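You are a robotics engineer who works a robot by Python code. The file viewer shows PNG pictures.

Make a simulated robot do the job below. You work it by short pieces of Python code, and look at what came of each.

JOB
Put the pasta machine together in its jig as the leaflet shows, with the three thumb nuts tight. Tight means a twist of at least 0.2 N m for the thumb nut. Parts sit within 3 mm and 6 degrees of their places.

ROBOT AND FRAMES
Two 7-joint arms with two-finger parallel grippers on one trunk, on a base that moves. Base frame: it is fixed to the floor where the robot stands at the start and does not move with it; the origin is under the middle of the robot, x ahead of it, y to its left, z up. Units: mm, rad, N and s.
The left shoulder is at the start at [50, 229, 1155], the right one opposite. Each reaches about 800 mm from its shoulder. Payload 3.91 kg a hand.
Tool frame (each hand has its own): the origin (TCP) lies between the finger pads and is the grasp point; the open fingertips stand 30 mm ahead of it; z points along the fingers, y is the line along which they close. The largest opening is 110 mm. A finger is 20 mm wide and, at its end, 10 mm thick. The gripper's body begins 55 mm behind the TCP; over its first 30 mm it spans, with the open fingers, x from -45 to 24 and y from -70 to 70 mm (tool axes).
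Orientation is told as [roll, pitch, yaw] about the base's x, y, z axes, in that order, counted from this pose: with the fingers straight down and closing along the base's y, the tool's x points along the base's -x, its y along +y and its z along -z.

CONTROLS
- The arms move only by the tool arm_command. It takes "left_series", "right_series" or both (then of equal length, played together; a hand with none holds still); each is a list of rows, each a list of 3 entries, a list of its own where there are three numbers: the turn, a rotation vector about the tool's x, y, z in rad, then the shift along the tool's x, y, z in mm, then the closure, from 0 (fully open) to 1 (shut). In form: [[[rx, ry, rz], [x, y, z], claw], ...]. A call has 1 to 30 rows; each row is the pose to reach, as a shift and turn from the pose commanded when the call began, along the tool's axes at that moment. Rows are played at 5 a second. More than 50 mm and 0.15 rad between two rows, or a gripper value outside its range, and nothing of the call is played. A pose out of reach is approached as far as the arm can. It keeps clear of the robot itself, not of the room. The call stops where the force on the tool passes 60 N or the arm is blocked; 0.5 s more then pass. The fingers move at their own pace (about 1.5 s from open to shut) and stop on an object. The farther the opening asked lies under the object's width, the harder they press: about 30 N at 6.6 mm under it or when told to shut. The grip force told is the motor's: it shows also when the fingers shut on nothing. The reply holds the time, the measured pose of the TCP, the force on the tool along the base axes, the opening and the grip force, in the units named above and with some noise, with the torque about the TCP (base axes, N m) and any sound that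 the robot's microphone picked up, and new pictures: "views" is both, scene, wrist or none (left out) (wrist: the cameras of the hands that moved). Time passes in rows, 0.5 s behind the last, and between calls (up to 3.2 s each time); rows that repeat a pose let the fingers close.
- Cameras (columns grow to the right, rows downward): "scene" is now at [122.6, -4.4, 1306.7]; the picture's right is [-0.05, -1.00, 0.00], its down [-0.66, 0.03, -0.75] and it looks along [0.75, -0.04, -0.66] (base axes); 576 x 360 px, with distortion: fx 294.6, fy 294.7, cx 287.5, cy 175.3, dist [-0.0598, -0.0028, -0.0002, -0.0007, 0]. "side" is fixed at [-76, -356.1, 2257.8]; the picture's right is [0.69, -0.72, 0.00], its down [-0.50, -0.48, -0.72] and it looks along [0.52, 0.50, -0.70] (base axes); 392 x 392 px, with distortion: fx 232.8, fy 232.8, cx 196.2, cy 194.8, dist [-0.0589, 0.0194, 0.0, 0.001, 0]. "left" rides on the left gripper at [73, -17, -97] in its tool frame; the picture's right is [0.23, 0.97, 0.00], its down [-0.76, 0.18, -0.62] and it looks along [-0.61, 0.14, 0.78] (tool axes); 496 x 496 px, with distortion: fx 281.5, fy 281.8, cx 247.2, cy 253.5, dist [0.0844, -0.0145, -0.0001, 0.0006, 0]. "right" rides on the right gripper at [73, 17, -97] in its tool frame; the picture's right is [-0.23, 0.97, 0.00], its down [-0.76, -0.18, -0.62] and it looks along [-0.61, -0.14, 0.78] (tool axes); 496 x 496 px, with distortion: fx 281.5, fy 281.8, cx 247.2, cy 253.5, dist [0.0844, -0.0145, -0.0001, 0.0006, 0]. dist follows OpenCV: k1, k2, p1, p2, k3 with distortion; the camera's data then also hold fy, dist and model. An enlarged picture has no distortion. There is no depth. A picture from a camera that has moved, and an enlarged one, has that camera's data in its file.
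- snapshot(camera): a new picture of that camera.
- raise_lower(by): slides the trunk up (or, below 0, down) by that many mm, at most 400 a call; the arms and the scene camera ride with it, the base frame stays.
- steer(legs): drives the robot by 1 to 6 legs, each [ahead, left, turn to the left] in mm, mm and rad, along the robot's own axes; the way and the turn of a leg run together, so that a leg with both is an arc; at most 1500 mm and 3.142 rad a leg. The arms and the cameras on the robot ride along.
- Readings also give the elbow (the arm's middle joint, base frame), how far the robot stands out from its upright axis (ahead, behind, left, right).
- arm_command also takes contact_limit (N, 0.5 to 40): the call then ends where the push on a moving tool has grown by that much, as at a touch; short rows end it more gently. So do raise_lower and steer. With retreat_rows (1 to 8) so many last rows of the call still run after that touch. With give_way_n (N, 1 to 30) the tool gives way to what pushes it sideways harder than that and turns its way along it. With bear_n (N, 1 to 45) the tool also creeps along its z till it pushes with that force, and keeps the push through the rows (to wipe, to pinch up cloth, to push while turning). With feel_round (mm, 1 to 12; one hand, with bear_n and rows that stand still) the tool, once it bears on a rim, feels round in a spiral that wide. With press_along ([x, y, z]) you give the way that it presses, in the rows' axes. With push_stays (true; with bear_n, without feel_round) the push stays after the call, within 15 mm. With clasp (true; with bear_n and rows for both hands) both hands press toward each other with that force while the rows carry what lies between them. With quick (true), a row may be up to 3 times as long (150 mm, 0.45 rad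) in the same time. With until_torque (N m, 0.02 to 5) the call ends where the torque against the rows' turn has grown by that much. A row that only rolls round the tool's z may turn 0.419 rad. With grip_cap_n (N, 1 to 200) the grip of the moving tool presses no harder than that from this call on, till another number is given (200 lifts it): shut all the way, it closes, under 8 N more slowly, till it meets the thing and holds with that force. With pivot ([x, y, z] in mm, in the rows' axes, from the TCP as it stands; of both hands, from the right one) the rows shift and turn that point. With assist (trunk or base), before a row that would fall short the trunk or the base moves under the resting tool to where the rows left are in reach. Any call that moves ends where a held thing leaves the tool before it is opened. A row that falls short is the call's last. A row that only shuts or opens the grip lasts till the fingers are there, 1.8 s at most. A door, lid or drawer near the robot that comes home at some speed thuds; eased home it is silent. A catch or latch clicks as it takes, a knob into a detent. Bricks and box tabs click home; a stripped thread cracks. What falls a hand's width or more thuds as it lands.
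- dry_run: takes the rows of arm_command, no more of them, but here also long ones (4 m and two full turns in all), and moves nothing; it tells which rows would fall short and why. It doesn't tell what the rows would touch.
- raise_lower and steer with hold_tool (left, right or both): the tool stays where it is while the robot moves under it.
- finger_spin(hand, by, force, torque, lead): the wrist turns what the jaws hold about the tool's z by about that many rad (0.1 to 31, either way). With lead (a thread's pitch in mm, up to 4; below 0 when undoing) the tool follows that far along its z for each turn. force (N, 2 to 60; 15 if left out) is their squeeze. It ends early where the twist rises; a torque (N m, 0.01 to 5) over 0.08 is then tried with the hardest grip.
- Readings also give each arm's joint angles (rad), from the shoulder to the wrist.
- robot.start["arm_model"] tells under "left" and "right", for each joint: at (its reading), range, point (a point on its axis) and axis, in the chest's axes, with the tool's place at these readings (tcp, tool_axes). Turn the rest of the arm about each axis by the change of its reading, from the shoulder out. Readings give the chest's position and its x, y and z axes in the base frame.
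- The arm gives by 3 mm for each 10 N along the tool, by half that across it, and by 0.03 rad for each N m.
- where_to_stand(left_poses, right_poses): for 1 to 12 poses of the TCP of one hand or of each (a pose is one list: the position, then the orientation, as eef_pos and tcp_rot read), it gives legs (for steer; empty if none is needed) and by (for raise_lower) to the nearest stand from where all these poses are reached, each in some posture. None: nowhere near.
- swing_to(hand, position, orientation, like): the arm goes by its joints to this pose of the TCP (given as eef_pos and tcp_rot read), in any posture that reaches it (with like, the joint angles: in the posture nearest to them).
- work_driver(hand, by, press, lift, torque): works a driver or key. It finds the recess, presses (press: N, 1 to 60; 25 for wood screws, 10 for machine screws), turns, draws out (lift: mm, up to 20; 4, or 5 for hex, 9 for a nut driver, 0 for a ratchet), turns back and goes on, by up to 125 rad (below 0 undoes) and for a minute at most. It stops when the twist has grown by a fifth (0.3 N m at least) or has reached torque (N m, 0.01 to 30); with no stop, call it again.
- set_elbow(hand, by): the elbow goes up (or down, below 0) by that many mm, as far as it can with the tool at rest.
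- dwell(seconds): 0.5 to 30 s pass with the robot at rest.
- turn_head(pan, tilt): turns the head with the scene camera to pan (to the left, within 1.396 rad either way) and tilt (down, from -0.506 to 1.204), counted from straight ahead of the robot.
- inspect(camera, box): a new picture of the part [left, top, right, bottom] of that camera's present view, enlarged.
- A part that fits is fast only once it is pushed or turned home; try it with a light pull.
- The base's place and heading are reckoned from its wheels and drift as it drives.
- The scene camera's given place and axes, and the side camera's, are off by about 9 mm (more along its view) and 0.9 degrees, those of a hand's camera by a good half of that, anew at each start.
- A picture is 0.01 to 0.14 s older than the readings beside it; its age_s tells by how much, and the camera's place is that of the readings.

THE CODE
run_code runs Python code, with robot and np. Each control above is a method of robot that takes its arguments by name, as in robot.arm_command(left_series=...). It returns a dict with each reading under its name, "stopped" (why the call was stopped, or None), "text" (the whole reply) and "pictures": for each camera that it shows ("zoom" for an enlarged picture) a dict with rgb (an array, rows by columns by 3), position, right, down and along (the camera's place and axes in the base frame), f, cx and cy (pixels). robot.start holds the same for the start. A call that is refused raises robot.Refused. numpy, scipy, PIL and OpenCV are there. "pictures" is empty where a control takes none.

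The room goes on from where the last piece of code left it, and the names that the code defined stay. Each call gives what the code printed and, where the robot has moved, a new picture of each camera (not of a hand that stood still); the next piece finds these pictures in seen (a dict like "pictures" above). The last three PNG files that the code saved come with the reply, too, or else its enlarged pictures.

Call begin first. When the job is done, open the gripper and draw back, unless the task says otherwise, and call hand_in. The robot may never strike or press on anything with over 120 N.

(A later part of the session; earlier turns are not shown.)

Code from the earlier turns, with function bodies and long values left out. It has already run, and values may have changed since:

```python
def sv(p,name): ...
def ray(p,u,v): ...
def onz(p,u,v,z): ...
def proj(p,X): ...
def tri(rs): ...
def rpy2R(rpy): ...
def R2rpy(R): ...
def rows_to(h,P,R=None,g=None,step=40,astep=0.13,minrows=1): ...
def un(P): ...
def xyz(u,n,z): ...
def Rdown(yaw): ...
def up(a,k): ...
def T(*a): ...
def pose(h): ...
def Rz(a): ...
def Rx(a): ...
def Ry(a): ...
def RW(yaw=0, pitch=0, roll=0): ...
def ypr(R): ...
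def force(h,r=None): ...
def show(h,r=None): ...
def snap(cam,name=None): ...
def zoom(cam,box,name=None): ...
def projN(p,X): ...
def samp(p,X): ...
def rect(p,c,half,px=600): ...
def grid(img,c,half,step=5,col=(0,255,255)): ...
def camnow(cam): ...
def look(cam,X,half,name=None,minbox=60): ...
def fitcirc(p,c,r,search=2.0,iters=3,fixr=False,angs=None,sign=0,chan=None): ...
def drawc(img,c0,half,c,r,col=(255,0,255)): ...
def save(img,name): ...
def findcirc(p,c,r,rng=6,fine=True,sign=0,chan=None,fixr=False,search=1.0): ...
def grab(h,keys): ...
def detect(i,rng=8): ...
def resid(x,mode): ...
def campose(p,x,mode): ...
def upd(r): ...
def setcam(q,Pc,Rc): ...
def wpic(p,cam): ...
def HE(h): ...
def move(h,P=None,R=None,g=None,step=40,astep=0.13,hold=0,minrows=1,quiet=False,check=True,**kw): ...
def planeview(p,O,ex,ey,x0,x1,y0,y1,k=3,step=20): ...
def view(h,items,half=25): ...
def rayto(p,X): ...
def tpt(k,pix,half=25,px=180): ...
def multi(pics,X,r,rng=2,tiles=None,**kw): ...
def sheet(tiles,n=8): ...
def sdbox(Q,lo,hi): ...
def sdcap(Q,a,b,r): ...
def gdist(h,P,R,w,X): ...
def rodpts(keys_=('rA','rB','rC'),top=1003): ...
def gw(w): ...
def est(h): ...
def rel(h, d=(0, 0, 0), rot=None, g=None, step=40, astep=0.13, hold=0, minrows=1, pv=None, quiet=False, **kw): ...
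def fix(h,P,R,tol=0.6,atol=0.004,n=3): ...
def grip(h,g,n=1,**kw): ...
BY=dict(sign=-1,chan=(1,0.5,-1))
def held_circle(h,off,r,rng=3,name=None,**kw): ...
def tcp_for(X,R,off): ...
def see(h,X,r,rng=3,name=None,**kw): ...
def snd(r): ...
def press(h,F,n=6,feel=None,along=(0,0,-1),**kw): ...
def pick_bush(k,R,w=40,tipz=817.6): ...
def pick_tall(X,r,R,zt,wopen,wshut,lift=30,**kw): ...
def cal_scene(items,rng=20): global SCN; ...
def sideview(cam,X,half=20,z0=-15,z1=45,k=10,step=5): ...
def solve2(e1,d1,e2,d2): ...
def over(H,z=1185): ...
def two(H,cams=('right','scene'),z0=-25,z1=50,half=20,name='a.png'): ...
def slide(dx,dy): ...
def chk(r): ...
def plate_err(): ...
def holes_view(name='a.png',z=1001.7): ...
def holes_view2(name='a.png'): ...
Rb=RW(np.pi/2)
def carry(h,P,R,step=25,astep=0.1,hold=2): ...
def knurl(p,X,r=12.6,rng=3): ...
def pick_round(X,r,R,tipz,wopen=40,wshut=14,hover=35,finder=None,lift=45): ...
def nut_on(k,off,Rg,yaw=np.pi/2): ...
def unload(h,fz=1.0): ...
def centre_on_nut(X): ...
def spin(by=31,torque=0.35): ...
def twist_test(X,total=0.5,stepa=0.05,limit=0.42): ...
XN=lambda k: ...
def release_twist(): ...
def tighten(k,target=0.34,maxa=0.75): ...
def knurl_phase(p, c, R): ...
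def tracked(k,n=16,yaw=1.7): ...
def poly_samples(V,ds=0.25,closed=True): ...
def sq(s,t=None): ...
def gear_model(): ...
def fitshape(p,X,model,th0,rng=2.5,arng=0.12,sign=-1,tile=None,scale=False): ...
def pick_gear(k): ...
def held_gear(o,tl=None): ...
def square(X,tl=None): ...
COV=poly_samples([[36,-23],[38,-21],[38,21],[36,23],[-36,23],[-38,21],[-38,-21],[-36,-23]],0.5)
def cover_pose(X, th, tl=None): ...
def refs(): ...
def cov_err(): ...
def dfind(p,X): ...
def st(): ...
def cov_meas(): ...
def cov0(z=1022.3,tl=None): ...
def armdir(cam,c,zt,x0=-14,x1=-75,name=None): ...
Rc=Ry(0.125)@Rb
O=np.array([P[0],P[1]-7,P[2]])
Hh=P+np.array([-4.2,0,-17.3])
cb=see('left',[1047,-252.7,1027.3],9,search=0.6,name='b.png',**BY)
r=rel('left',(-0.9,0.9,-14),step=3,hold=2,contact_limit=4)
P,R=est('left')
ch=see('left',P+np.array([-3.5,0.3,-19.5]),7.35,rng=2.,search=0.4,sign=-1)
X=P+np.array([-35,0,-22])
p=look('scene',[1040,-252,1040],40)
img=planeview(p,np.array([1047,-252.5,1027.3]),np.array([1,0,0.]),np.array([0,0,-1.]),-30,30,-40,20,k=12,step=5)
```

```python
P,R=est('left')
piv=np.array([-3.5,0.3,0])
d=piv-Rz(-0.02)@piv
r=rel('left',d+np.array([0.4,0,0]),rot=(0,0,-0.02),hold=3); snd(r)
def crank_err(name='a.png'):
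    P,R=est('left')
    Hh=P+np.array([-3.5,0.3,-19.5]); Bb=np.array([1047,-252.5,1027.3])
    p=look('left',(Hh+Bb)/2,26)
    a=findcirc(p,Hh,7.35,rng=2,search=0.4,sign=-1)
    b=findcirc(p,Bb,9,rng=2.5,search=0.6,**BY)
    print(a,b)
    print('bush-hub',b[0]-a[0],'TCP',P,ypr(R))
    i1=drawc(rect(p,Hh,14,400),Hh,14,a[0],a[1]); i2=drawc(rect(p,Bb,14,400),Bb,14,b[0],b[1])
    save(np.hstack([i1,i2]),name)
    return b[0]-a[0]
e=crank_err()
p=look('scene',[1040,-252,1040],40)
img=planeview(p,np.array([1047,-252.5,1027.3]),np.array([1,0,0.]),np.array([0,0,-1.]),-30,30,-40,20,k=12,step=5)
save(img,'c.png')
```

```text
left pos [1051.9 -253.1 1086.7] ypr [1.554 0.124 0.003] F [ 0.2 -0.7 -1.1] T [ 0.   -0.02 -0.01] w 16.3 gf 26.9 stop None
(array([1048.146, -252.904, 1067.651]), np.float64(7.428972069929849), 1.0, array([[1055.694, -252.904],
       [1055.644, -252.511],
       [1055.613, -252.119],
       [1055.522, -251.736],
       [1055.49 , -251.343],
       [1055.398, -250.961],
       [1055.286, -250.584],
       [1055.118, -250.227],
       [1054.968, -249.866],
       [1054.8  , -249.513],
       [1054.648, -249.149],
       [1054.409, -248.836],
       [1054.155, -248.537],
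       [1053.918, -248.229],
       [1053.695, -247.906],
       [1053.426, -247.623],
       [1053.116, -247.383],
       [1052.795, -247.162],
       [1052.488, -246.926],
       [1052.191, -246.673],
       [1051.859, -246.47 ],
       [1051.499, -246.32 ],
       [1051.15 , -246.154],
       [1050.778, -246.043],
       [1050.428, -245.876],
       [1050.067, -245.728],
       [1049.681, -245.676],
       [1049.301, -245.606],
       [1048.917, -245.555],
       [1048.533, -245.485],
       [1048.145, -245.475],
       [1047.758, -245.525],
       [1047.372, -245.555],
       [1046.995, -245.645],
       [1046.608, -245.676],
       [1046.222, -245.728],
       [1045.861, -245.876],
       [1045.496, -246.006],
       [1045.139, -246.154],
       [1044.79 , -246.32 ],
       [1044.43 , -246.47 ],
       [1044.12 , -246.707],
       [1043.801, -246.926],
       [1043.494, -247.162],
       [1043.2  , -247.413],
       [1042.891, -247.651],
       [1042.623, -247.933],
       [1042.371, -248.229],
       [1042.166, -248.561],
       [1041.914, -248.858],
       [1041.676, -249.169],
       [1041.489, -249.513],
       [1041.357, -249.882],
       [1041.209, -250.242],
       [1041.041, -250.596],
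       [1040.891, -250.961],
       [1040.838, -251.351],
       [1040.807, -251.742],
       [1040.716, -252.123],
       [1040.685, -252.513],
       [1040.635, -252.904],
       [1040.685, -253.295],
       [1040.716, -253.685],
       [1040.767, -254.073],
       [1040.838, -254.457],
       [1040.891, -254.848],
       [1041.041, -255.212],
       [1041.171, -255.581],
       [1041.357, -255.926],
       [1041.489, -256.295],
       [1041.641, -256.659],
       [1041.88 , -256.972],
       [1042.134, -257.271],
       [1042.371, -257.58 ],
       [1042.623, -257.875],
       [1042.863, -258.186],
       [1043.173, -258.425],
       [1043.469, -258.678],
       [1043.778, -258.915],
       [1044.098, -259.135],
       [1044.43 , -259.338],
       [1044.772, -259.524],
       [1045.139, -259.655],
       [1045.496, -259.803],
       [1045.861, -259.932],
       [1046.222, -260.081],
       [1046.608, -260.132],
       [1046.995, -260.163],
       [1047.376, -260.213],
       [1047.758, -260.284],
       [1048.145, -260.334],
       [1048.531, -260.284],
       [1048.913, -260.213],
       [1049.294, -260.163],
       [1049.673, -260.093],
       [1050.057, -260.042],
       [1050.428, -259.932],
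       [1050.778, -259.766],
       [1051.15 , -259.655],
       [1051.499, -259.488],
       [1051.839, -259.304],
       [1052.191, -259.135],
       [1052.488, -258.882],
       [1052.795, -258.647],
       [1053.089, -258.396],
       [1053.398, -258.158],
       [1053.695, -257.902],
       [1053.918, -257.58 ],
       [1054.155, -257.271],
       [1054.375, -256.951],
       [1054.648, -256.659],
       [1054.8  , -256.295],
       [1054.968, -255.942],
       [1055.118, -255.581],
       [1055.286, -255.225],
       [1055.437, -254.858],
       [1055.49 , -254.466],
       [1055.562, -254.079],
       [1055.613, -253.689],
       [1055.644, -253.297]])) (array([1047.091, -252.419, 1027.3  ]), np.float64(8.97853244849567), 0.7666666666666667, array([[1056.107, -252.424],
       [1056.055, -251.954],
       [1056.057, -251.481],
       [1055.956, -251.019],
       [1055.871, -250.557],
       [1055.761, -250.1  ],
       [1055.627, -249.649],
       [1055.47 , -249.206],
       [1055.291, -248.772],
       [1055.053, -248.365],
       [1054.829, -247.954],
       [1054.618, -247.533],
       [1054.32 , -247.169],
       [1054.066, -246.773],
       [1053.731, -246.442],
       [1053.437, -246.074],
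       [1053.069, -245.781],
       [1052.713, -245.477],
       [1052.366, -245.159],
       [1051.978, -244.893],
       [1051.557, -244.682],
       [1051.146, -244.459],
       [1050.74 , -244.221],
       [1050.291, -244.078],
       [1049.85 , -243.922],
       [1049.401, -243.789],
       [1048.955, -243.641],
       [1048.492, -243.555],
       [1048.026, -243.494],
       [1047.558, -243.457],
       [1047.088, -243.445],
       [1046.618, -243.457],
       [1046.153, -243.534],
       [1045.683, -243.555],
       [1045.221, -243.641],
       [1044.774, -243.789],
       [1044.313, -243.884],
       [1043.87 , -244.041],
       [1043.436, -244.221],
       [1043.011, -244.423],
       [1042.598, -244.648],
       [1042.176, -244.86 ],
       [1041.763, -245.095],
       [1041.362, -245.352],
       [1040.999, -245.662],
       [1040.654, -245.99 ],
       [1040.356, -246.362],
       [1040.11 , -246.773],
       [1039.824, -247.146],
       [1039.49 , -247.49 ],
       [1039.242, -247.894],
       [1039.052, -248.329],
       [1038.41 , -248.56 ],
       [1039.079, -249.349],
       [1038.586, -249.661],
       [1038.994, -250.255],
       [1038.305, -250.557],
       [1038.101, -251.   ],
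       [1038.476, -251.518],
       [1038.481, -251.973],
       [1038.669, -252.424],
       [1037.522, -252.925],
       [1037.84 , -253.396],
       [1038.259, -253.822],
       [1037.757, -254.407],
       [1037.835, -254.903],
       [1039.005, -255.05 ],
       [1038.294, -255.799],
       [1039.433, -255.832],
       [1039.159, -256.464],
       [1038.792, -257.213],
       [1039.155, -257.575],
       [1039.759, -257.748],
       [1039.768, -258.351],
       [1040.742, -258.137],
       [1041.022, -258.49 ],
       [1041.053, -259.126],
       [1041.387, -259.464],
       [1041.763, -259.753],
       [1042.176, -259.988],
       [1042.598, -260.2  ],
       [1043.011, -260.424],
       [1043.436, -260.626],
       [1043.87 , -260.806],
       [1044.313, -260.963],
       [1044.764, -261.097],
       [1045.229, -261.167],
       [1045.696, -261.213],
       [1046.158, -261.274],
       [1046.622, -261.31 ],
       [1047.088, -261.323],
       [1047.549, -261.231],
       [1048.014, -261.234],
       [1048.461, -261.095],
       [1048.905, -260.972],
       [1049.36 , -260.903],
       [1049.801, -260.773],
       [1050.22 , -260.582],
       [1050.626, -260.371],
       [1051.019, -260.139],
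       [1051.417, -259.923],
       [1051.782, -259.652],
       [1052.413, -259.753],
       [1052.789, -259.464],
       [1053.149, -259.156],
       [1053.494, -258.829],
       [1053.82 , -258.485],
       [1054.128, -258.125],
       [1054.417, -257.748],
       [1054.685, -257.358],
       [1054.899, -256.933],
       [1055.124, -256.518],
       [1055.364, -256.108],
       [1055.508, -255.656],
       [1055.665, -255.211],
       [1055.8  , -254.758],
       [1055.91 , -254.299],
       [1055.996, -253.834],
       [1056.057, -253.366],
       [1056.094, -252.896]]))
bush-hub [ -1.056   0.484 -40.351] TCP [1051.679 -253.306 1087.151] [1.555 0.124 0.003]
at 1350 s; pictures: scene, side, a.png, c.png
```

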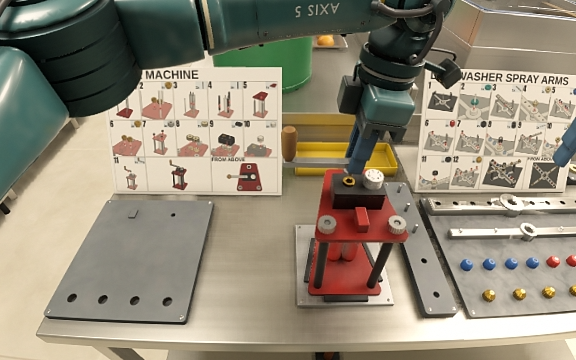

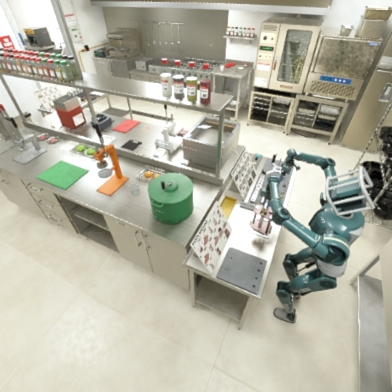

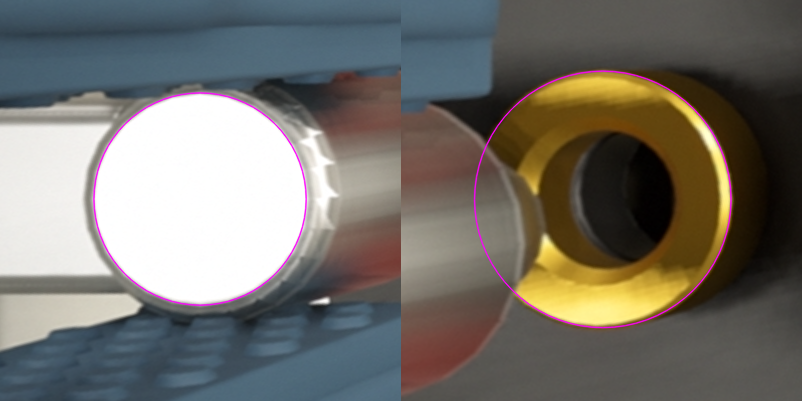

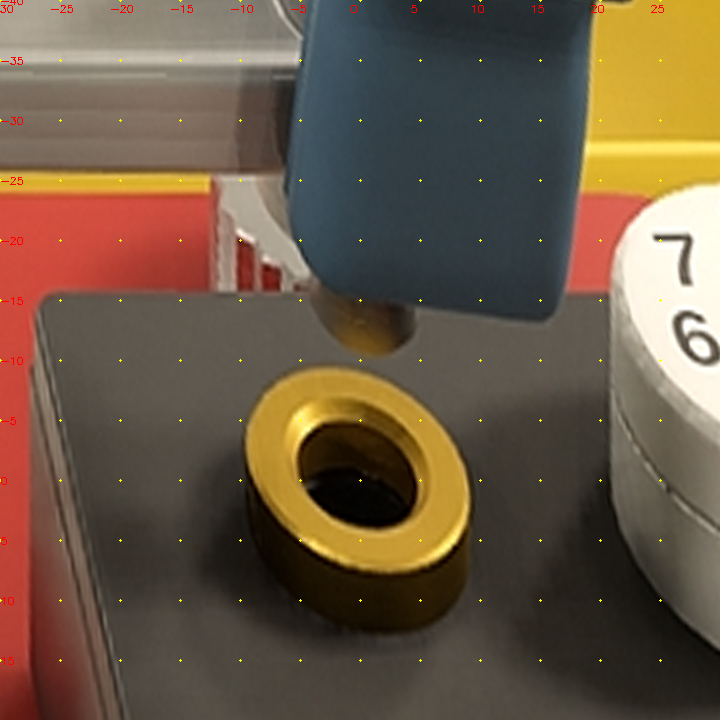

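```python
r=rel('left',(-0.6,0.5,-8),step=2,hold=2,contact_limit=4); snd(r)
def pv_(name='c.png'):
    p=look('scene',[1040,-252,1040],40)
    img=planeview(p,np.array([1047,-252.5,1027.3]),np.array([1,0,0.]),np.array([0,0,-1.]),-30,30,-35,20,k=12,step=5)
    save(img,name)
def crank_err(name='a.png'):
    P,R=est('left')
    Hh=P+np.array([-3.5,0.3,-19.5]); Bb=np.array([1047,-252.5,1027.3])
    p=look('left',(Hh+Bb)/2,26)
    a=findcirc(p,Hh,7.35,rng=2,search=0.4,sign=-1)
    b=findcirc(p,Bb,9,rng=2.5,search=0.6,**BY)
    print('bush-hub',b[0]-a[0],a[1:3],b[1:3],'TCP',P,ypr(R))
    i1=drawc(rect(p,Hh,14,400),Hh,14,a[0],a[1]); i2=drawc(rect(p,Bb,14,400),Bb,14,b[0],b[1])
    save(np.hstack([i1,i2]),name)
    return b[0]-a[0]
e=crank_err(); pv_()
```

```text
left pos [1050.5 -252.2 1078.7] ypr [1.556 0.124 0.003] F [-0.4 -0.9 -0.8] T [-0.01 -0.05  0.  ] w 16.3 gf 27.3 stop None
bush-hub [ -0.403  -0.455 -32.412] (np.float64(7.4168184545494205), 0.8666666666666667) (np.float64(8.978755286277243), 0.6666666666666666) TCP [1050.418 -252.61  1079.212] [1.556 0.124 0.003]
at 1351 s; pictures: scene, left, side, a.png, c.png
```

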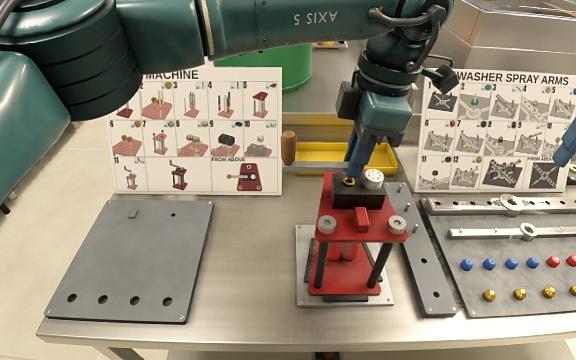

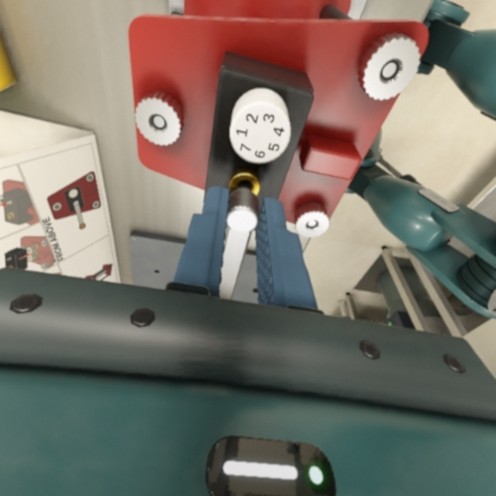

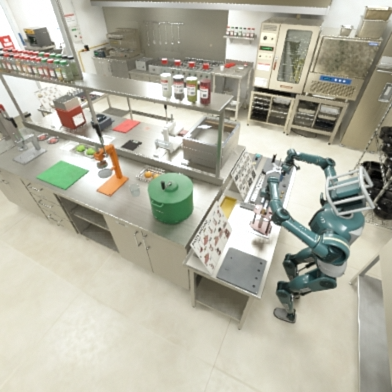

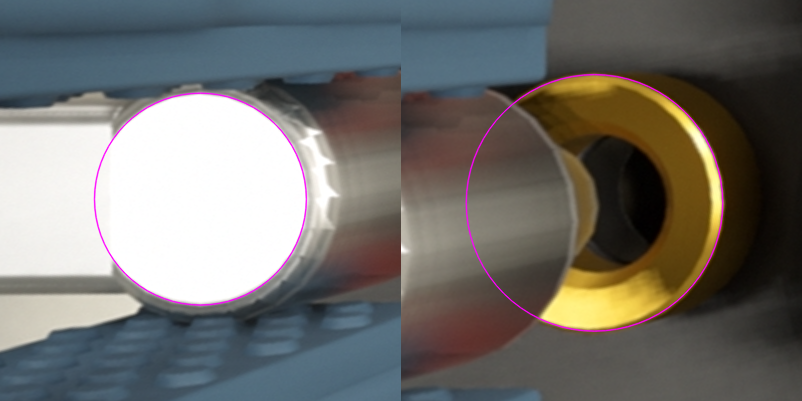

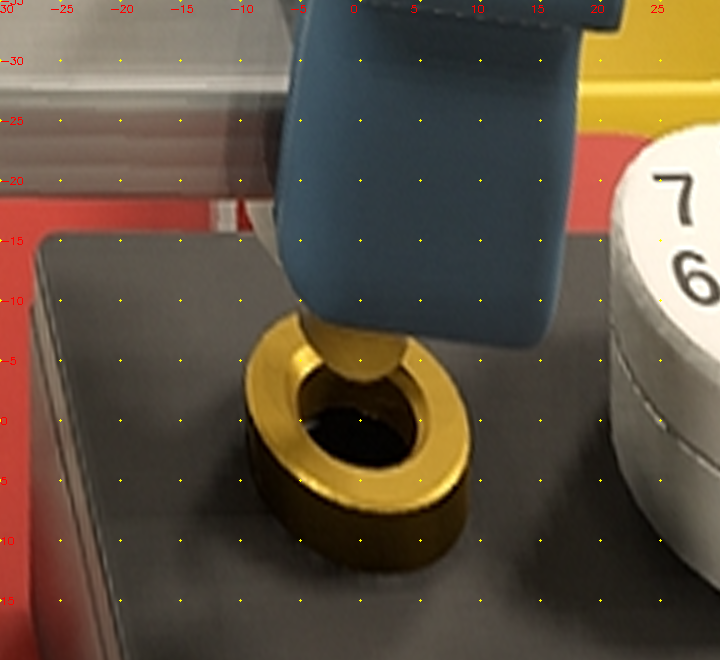

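```python
r=rel('left',(0,-0.3,-11),step=1,hold=3,contact_limit=3); snd(r)
print(r.get('left_mean force'))
pv_('b.png')
if r['stopped'] is None:
    r=rel('left',(0,0,-7),step=0.7,hold=3,contact_limit=3); snd(r)
    print(r.get('left_mean force'))
tl=[]; st()
pv_()
```

```text
left pos [1050.1 -251.8 1067.9] ypr [1.556 0.124 0.003] F [ 0.1  0.3 -0.2] T [-0.01 -0.03 -0.01] w 16.3 gf 27.4 stop None
[0.12, 0.1, -0.5]
left pos [1051. -253. 1064.] ypr [1.556 0.122 0.003] F [-0.  -0.4  0.4] T [ 0.04 -0.04 -0.02] w 16.3 gf 27.5 stop stopped in row 9 (left hand): the force on the tool changed by as much as was asked; the commanded pose now lies on the row's line, as far along as the tool got
  > heard: snap
  > stopped in row 9 (left hand): the force on the tool changed by as much as was asked; the commanded pose now lies on the row's line, as far along as the tool got
None
z 1064.0 meanF [-0.4  0.3  0.3] [1.765, -0.152, -1.648, 1.129, -1.389, 1.676, -0.311]
at 1357 s; pictures: scene, left, side, b.png, c.png
```

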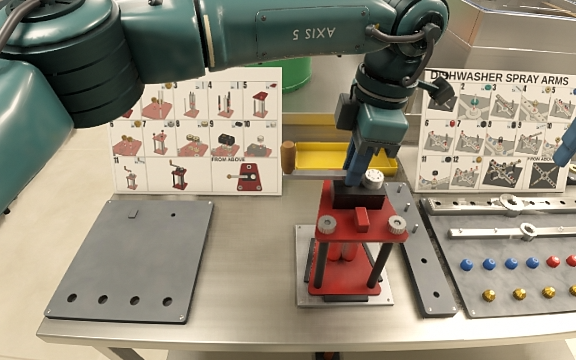

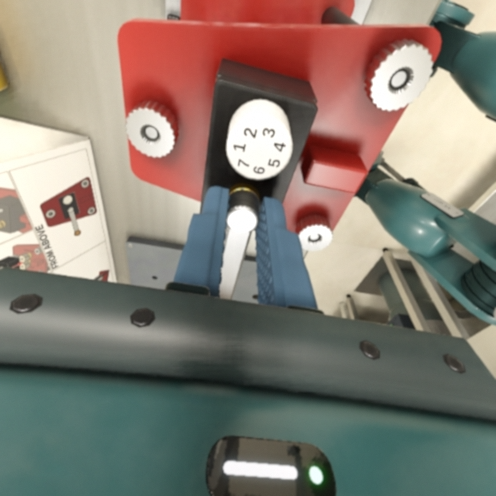

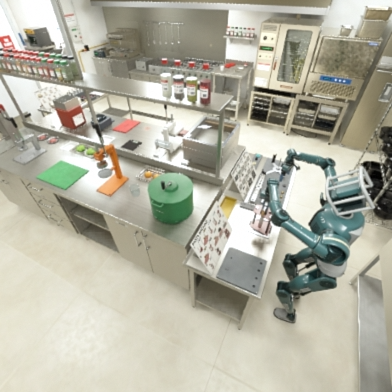

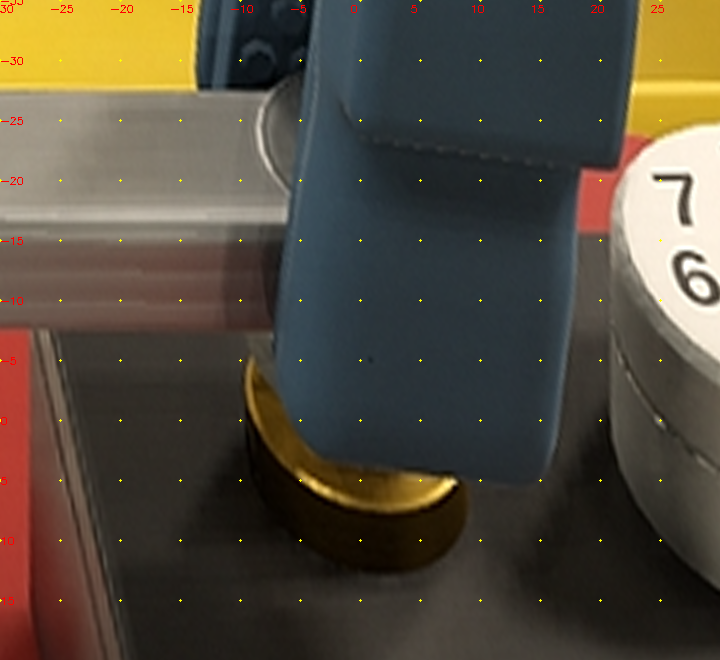

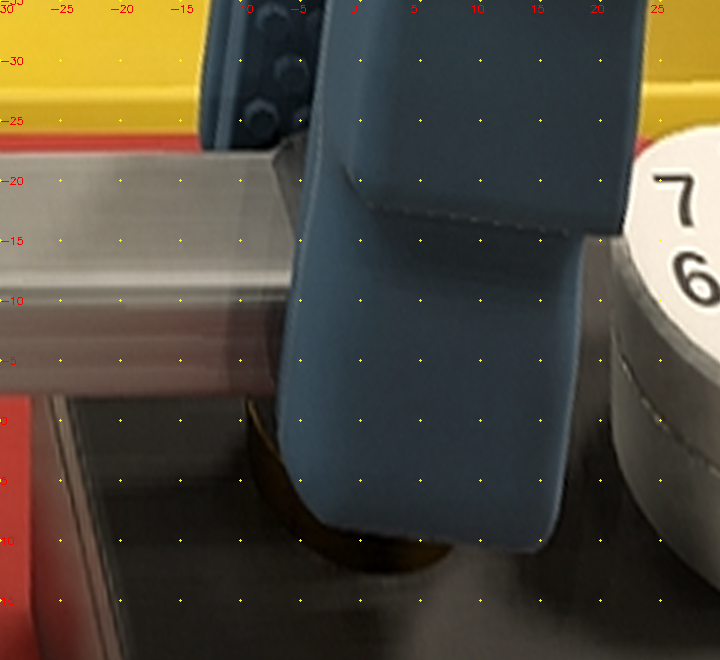

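```python
r=grip('left',gw(40),3); snd(r)
pv_('b.png')
r=rel('left',(0,0,35),step=5,contact_limit=4,hold=2); snd(r)
r=rel('left',(0,0,25),step=10,hold=2); snd(r)
p=look('scene',[1020,-252,1035],95,name='a.png')
img=planeview(p,np.array([1047,-259.5,1027.3]),np.array([1,0,0.]),np.array([0,0,-1.]),-115,65,-75,50,k=5,step=10)
save(img,'c.png')
```

```text
left pos [1051.  -252.9 1064. ] ypr [1.556 0.122 0.003] F [ 0.3  0.4 -0.1] T [ 0.    0.01 -0.04] w 39.7 gf 0.2 stop None
left pos [1051.4 -251.9 1098.4] ypr [1.556 0.122 0.003] F [ 0.2  0.1 -0.4] T [-0.01  0.03  0.02] w 39.7 gf 0.0 stop None
left pos [1049.8 -252.5 1123.6] ypr [1.554 0.122 0.003] F [-0.9  0.1  0.9] T [-0.01 -0.01  0.04] w 39.7 gf 0.1 stop None
at 1362 s; pictures: scene, left, side, b.png, a.png, c.png
```

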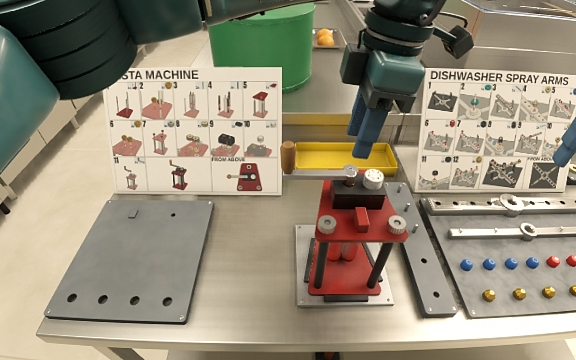

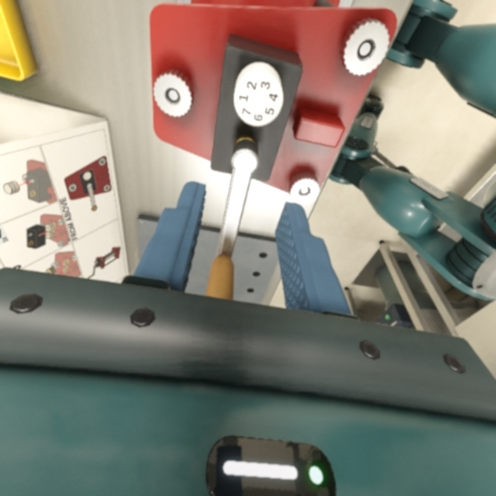

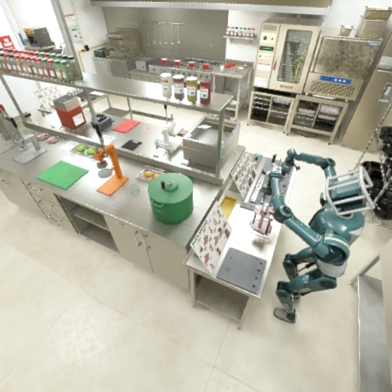

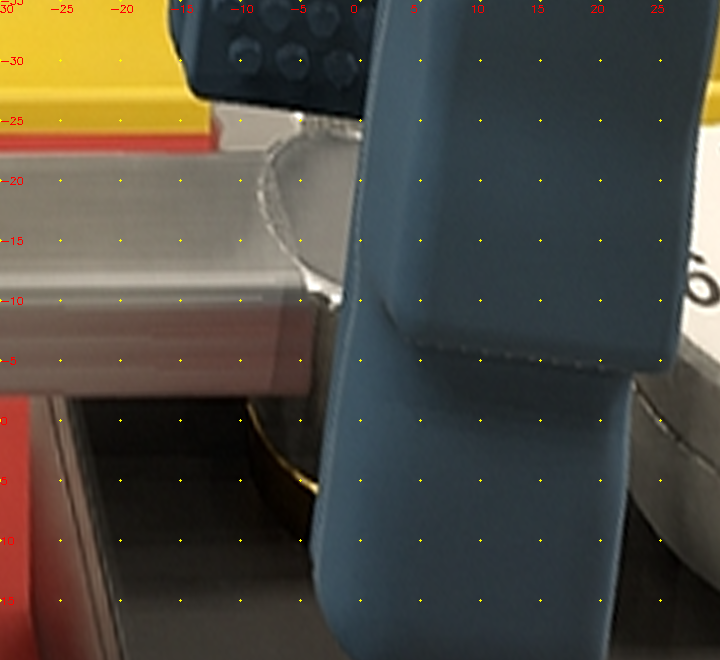

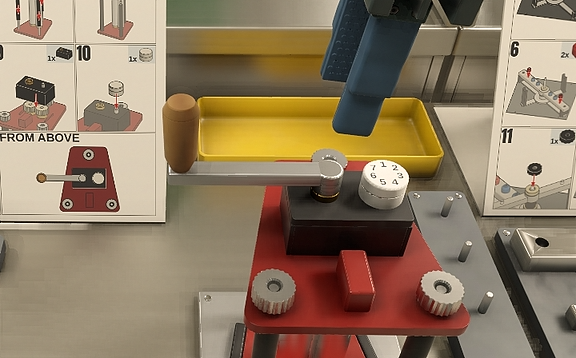

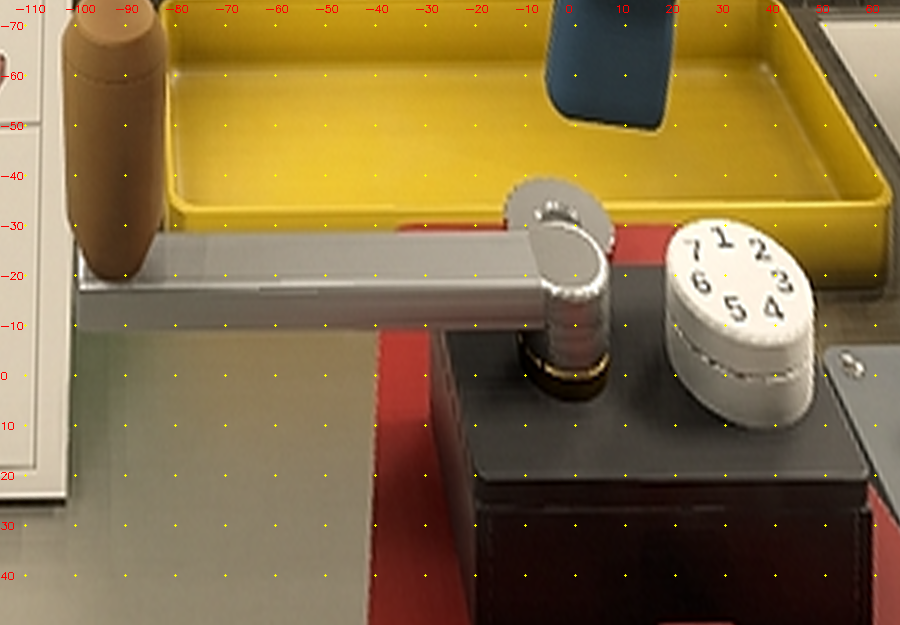

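```python
print(type(COV), np.array(COV).shape if not isinstance(COV,(dict,tuple)) else COV)
try:
    a=np.array(COV[0] if isinstance(COV,tuple) else COV); print(a.min(0),a.max(0))
except Exception as e: print(e)
r=move('left',np.array([1062.5,-253,1110.]),Rb,g=gw(62),step=10,astep=0.04,hold=3); snd(r)
P,R=est('left'); print(P,ypr(R))
X=np.array([1062.5,-253,1022.3]); p=look('left',X,60)
save(grid(rect(p,X,50,800),X,50,step=10),'a.png')
p=look('scene',[1062,-290,1005],45)
img=planeview(p,np.array([1062,-315,988.5]),np.array([1,0,0.]),np.array([0,0,-1.]),-40,40,-60,10,k=8,step=10)
save(img,'c.png')
X=np.array([1062.5,-295,1008.]); p=look('left',X,35)
save(np.hstack([grid(rect(p,X+np.array([0,0,dz]),30,500),X,30,step=10) for dz in (0,-19.5)]),'b.png')
```

```text
],
       [ 0.   ,  1.   ],
       [ 0.   ,  1.   ],
       [ 0.   ,  1.   ],
       [ 0.   ,  1.   ],
       [ 0.   ,  1.   ],
       [ 0.   ,  1.   ],
       [ 0.   ,  1.   ],
       [ 0.   ,  1.   ],
       [ 0.   ,  1.   ],
       [ 0.   ,  1.   ],
       [ 0.   ,  1.   ],
       [ 0.   ,  1.   ],
       [ 0.   ,  1.   ],
       [ 0.   ,  1.   ],
       [ 0.   ,  1.   ],
       [ 0.   ,  1.   ],
       [ 0.   ,  1.   ],
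       [ 0.   ,  1.   ],
       [ 0.   ,  1.   ],
       [ 0.   ,  1.   ],
       [ 0.   ,  1.   ],
       [ 0.   ,  1.   ],
       [ 0.   ,  1.   ],
       [ 0.   ,  1.   ],
       [ 0.   ,  1.   ],
       [ 0.   ,  1.   ],
       [ 0.   ,  1.   ],
       [ 0.   ,  1.   ],
       [ 0.   ,  1.   ],
       [ 0.   ,  1.   ],
       [ 0.   ,  1.   ],
       [ 0.   ,  1.   ],
       [ 0.   ,  1.   ],
       [ 0.   ,  1.   ],
       [ 0.   ,  1.   ],
       [ 0.   ,  1.   ],
       [ 0.   ,  1.   ],
       [ 0.   ,  1.   ],
       [ 0.   ,  1.   ],
       [ 0.   ,  1.   ],
       [ 0.   ,  1.   ],
       [ 0.   ,  1.   ],
       [ 0.   ,  1.   ],
       [ 0.   ,  1.   ],
       [ 0.   ,  1.   ],
       [ 0.   ,  1.   ],
       [ 0.   ,  1.   ],
       [ 0.   ,  1.   ],
       [ 0.   ,  1.   ],
       [ 0.   ,  1.   ],
       [ 0.   ,  1.   ],
       [ 0.   ,  1.   ],
       [ 0.   ,  1.   ],
       [ 0.   ,  1.   ],
       [ 0.   ,  1.   ],
       [ 0.   ,  1.   ],
       [ 0.   ,  1.   ],
       [ 0.   ,  1.   ],
       [ 0.   ,  1.   ],
       [ 0.   ,  1.   ],
       [ 0.   ,  1.   ],
       [ 0.   ,  1.   ],
       [ 0.   ,  1.   ],
       [ 0.   ,  1.   ],
       [ 0.   ,  1.   ],
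       [ 0.   ,  1.   ],
       [ 0.   ,  1.   ],
       [ 0.   ,  1.   ],
       [ 0.   ,  1.   ],
       [ 0.   ,  1.   ],
       [ 0.   ,  1.   ],
       [ 0.   ,  1.   ],
       [ 0.   ,  1.   ],
       [ 0.   ,  1.   ],
       [-0.707,  0.707],
       [-0.707,  0.707],
       [-0.707,  0.707],
       [-0.707,  0.707],
       [-0.707,  0.707],
       [-1.   , -0.   ],
       [-1.   , -0.   ],
       [-1.   , -0.   ],
       [-1.   , -0.   ],
       [-1.   , -0.   ],
       [-1.   , -0.   ],
       [-1.   , -0.   ],
       [-1.   , -0.   ],
       [-1.   , -0.   ],
       [-1.   , -0.   ],
       [-1.   , -0.   ],
       [-1.   , -0.   ],
       [-1.   , -0.   ],
       [-1.   , -0.   ],
       [-1.   , -0.   ],
       [-1.   , -0.   ],
       [-1.   , -0.   ],
       [-1.   , -0.   ],
       [-1.   , -0.   ],
       [-1.   , -0.   ],
       [-1.   , -0.   ],
       [-1.   , -0.   ],
       [-1.   , -0.   ],
       [-1.   , -0.   ],
       [-1.   , -0.   ],
       [-1.   , -0.   ],
       [-1.   , -0.   ],
       [-1.   , -0.   ],
       [-1.   , -0.   ],
       [-1.   , -0.   ],
       [-1.   , -0.   ],
       [-1.   , -0.   ],
       [-1.   , -0.   ],
       [-1.   , -0.   ],
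       [-1.   , -0.   ],
       [-1.   , -0.   ],
       [-1.   , -0.   ],
       [-1.   , -0.   ],
       [-1.   , -0.   ],
       [-1.   , -0.   ],
       [-1.   , -0.   ],
       [-1.   , -0.   ],
       [-1.   , -0.   ],
       [-1.   , -0.   ],
       [-1.   , -0.   ],
       [-1.   , -0.   ],
       [-1.   , -0.   ],
       [-1.   , -0.   ],
       [-1.   , -0.   ],
       [-1.   , -0.   ],
       [-1.   , -0.   ],
       [-1.   , -0.   ],
       [-1.   , -0.   ],
       [-1.   , -0.   ],
       [-1.   , -0.   ],
       [-1.   , -0.   ],
       [-1.   , -0.   ],
       [-1.   , -0.   ],
       [-1.   , -0.   ],
       [-1.   , -0.   ],
       [-1.   , -0.   ],
       [-1.   , -0.   ],
       [-1.   , -0.   ],
       [-1.   , -0.   ],
       [-1.   , -0.   ],
       [-1.   , -0.   ],
       [-1.   , -0.   ],
       [-1.   , -0.   ],
       [-1.   , -0.   ],
       [-1.   , -0.   ],
       [-1.   , -0.   ],
       [-1.   , -0.   ],
       [-1.   , -0.   ],
       [-1.   , -0.   ],
       [-1.   , -0.   ],
       [-1.   , -0.   ],
       [-1.   , -0.   ],
       [-1.   , -0.   ],
       [-1.   , -0.   ],
       [-1.   , -0.   ],
       [-1.   , -0.   ],
       [-1.   , -0.   ],
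       [-1.   , -0.   ],
       [-1.   , -0.   ],
       [-0.707, -0.707],
       [-0.707, -0.707],
       [-0.707, -0.707],
       [-0.707, -0.707],
       [-0.707, -0.707],
       [ 0.   , -1.   ],
       [ 0.   , -1.   ],
       [ 0.   , -1.   ],
       [ 0.   , -1.   ],
       [ 0.   , -1.   ],
       [ 0.   , -1.   ],
       [ 0.   , -1.   ],
       [ 0.   , -1.   ],
       [ 0.   , -1.   ],
       [ 0.   , -1.   ],
       [ 0.   , -1.   ],
       [ 0.   , -1.   ],
       [ 0.   , -1.   ],
       [ 0.   , -1.   ],
       [ 0.   , -1.   ],
       [ 0.   , -1.   ],
       [ 0.   , -1.   ],
       [ 0.   , -1.   ],
       [ 0.   , -1.   ],
       [ 0.   , -1.   ],
       [ 0.   , -1.   ],
       [ 0.   , -1.   ],
       [ 0.   , -1.   ],
       [ 0.   , -1.   ],
       [ 0.   , -1.   ],
       [ 0.   , -1.   ],
       [ 0.   , -1.   ],
       [ 0.   , -1.   ],
       [ 0.   , -1.   ],
       [ 0.   , -1.   ],
       [ 0.   , -1.   ],
       [ 0.   , -1.   ],
       [ 0.   , -1.   ],
       [ 0.   , -1.   ],
       [ 0.   , -1.   ],
       [ 0.   , -1.   ],
       [ 0.   , -1.   ],
       [ 0.   , -1.   ],
       [ 0.   , -1.   ],
       [ 0.   , -1.   ],
       [ 0.   , -1.   ],
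       [ 0.   , -1.   ],
       [ 0.   , -1.   ],
       [ 0.   , -1.   ],
       [ 0.   , -1.   ],
       [ 0.   , -1.   ],
       [ 0.   , -1.   ],
       [ 0.   , -1.   ],
       [ 0.   , -1.   ],
       [ 0.   , -1.   ],
       [ 0.   , -1.   ],
       [ 0.   , -1.   ],
       [ 0.   , -1.   ],
       [ 0.   , -1.   ],
       [ 0.   , -1.   ],
       [ 0.   , -1.   ],
       [ 0.   , -1.   ],
       [ 0.   , -1.   ],
       [ 0.   , -1.   ],
       [ 0.   , -1.   ],
       [ 0.   , -1.   ],
       [ 0.   , -1.   ],
       [ 0.   , -1.   ],
       [ 0.   , -1.   ],
       [ 0.   , -1.   ],
       [ 0.   , -1.   ],
       [ 0.   , -1.   ],
       [ 0.   , -1.   ],
       [ 0.   , -1.   ],
       [ 0.   , -1.   ],
       [ 0.   , -1.   ],
       [ 0.   , -1.   ],
       [ 0.   , -1.   ],
       [ 0.   , -1.   ],
       [ 0.   , -1.   ],
       [ 0.   , -1.   ],
       [ 0.   , -1.   ],
       [ 0.   , -1.   ],
       [ 0.   , -1.   ],
       [ 0.   , -1.   ],
       [ 0.   , -1.   ],
       [ 0.   , -1.   ],
       [ 0.   , -1.   ],
       [ 0.   , -1.   ],
       [ 0.   , -1.   ],
       [ 0.   , -1.   ],
       [ 0.   , -1.   ],
       [ 0.   , -1.   ],
       [ 0.   , -1.   ],
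       [ 0.   , -1.   ],
       [ 0.   , -1.   ],
       [ 0.   , -1.   ],
       [ 0.   , -1.   ],
       [ 0.   , -1.   ],
       [ 0.   , -1.   ],
       [ 0.   , -1.   ],
       [ 0.   , -1.   ],
       [ 0.   , -1.   ],
       [ 0.   , -1.   ],
       [ 0.   , -1.   ],
       [ 0.   , -1.   ],
       [ 0.   , -1.   ],
       [ 0.   , -1.   ],
       [ 0.   , -1.   ],
       [ 0.   , -1.   ],
       [ 0.   , -1.   ],
       [ 0.   , -1.   ],
       [ 0.   , -1.   ],
       [ 0.   , -1.   ],
       [ 0.   , -1.   ],
       [ 0.   , -1.   ],
       [ 0.   , -1.   ],
       [ 0.   , -1.   ],
       [ 0.   , -1.   ],
       [ 0.   , -1.   ],
       [ 0.   , -1.   ],
       [ 0.   , -1.   ],
       [ 0.   , -1.   ],
       [ 0.   , -1.   ],
       [ 0.   , -1.   ],
       [ 0.   , -1.   ],
       [ 0.   , -1.   ],
       [ 0.   , -1.   ],
       [ 0.   , -1.   ],
       [ 0.   , -1.   ],
       [ 0.   , -1.   ],
       [ 0.   , -1.   ],
       [ 0.   , -1.   ],
       [ 0.   , -1.   ],
       [ 0.   , -1.   ],
       [ 0.   , -1.   ],
       [ 0.   , -1.   ],
       [ 0.   , -1.   ],
       [ 0.   , -1.   ],
       [ 0.   , -1.   ],
       [ 0.   , -1.   ],
       [ 0.   , -1.   ],
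       [ 0.   , -1.   ],
       [ 0.   , -1.   ],
       [ 0.   , -1.   ],
       [ 0.   , -1.   ],
       [ 0.   , -1.   ],
       [ 0.   , -1.   ],
       [ 0.   , -1.   ]]))
[-38. -23.] [38. 23.]
left pos [1063.7 -253.1 1110.1] ypr [1.574 0.006 0.001] F [-0.  -0.1  0.3] T [-0.02 -0.02 -0.01] w 61.6 gf 0.0 stop None
[1063.504 -253.186 1110.648] [1.574 0.006 0.   ]
at 1363 s; pictures: scene, left, side, a.png, c.png, b.png
```

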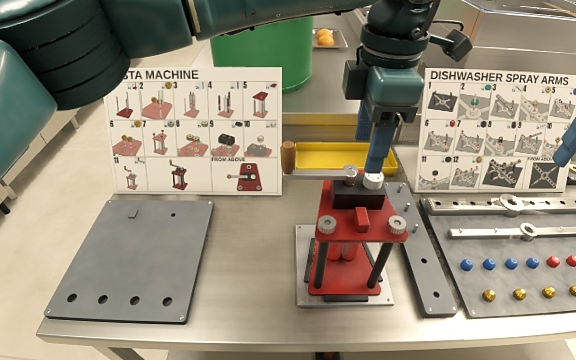

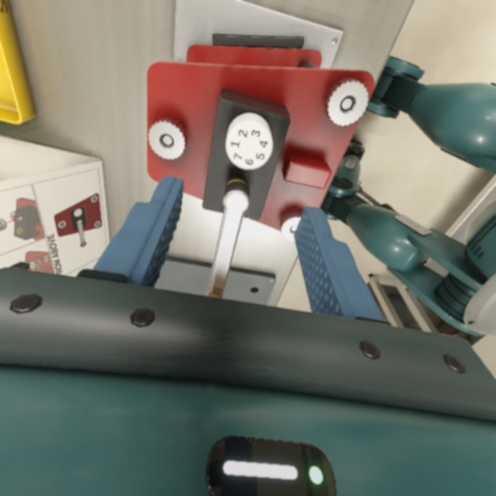

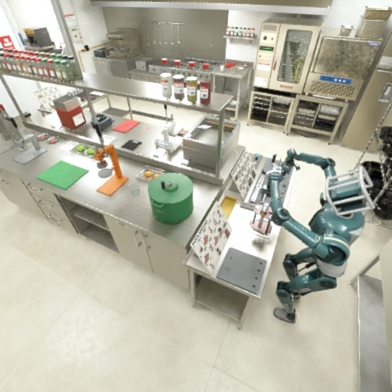

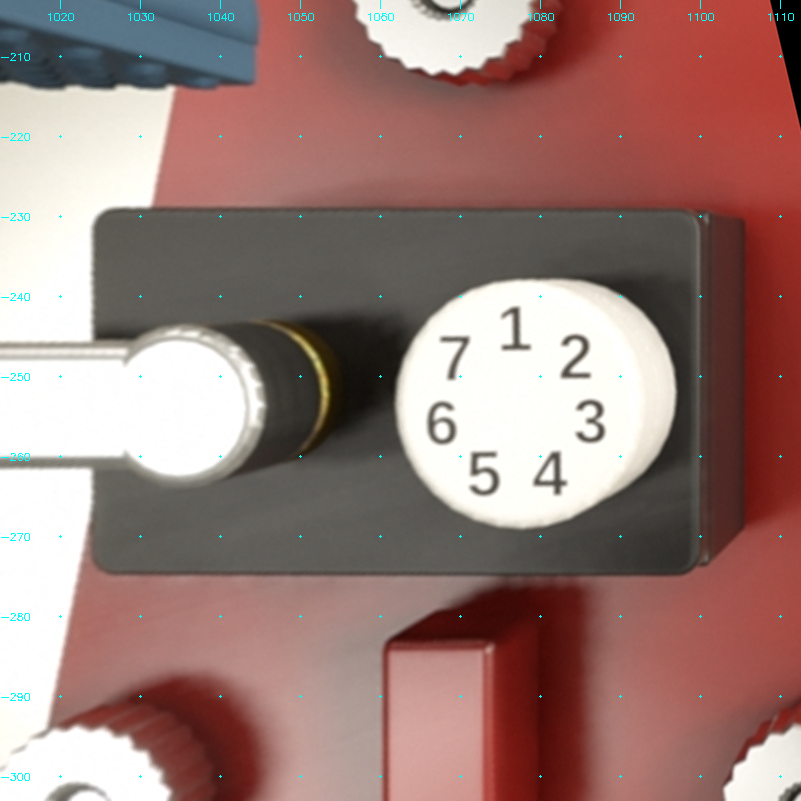

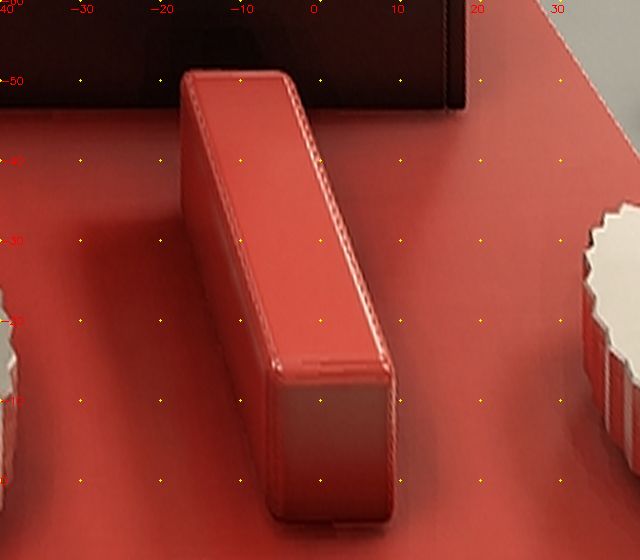

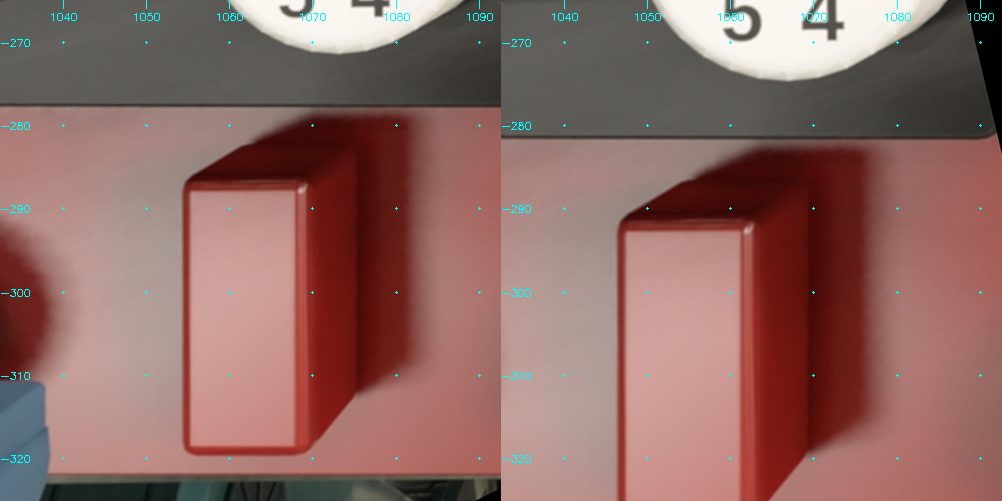

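```python
from scipy.ndimage import gaussian_filter1d
def cov_n():
    P,R=est('left')
    X=np.array([1062.5,-252.5,1022.3]); p=look('left',X+np.array([18,0,0]),40)
    us=np.linspace(1086,1096,11); ns=np.arange(-282,-222,0.05)
    Q=np.stack(list(np.meshgrid(us,ns,indexing='ij'))+[np.full((len(us),len(ns)),1022.3)],-1)
    v=np.asarray(samp(p,Q),float); red=(v[...,0]-v[...,1]).mean(0)
    g=gaussian_filter1d(red,6,order=1)
    n0=ns[np.argmin(np.where(ns<-272,g,1e9))]; n1=ns[np.argmax(np.where(ns>-233,g,-1e9))]
    print('edges',n0,n1,'mid',(n0+n1)/2,'w',n1-n0,'TCP',P,ypr(R))
    save(grid(rect(p,X+np.array([12,0,0]),35,600),X+np.array([12,0,0]),35,step=10),'a.png')
    return (n0+n1)/2-P[1]
r=rel('left',(-1,1.0,-45),step=6,hold=2,contact_limit=3); snd(r)
dn=cov_n(); print(dn)
```

```text
left pos [1063.2 -252.  1064.1] ypr [1.572 0.006 0.001] F [-0.4 -0.1 -0.6] T [ 0.02 -0.05 -0.02] w 61.6 gf 0.1 stop None
edges -274.69999999999834 -228.99999999998795 mid -251.84999999999314 w 45.70000000001039 TCP [1063.395 -252.391 1064.59 ] [1.572 0.006 0.   ]
0.5406947259439789
at 1365 s; pictures: scene, left, side, a.png
```

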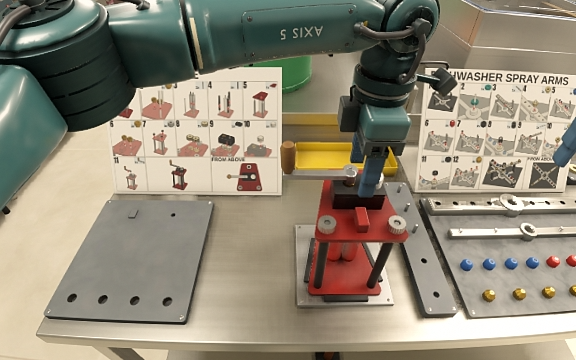

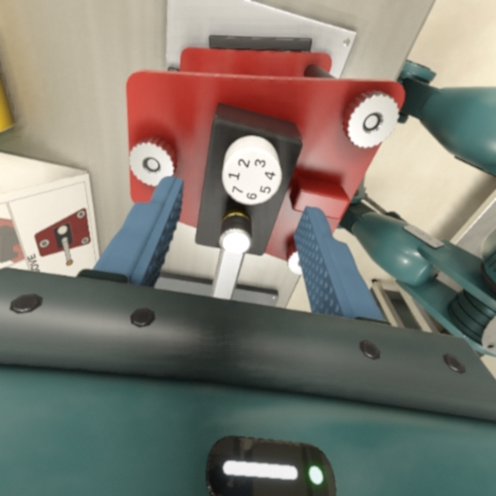

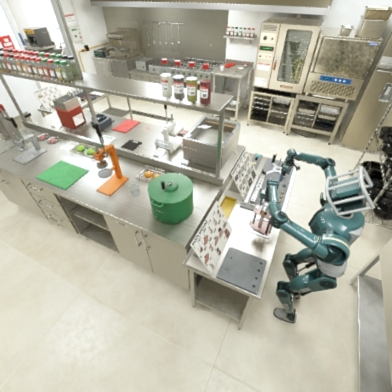

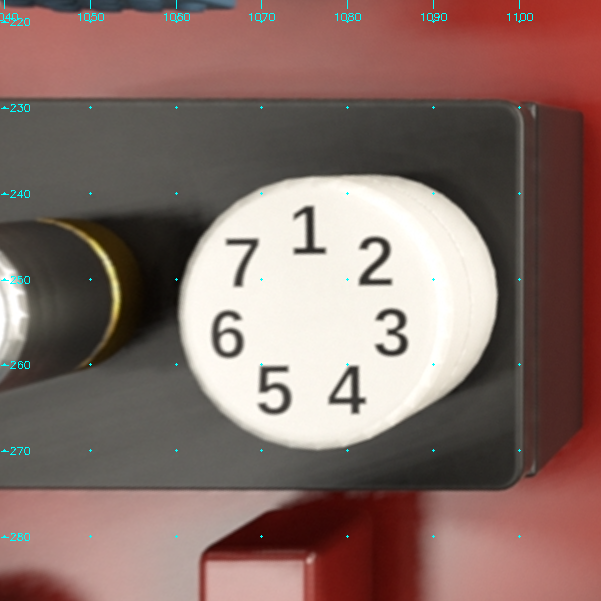

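```python
r=rel('left',(-0.5,0.3,-21.3),step=2.5,hold=3,contact_limit=3); snd(r)
dn=cov_n(); print(dn)
p=look('scene',[1030,-260,1050],90,name='b.png')
```

```text
left pos [1062.3 -251.7 1043.1] ypr [1.572 0.006 0.001] F [-0.1  0.  -0.7] T [-0.03  0.01  0.  ] w 61.6 gf 0.1 stop None
edges -275.0499999999984 -229.44999999998805 mid -252.24999999999324 w 45.60000000001037 TCP [1061.943 -252.024 1043.221] [1.572 0.006 0.001]
-0.22571128684182895
at 1368 s; pictures: scene, left, side, a.png, b.png
```

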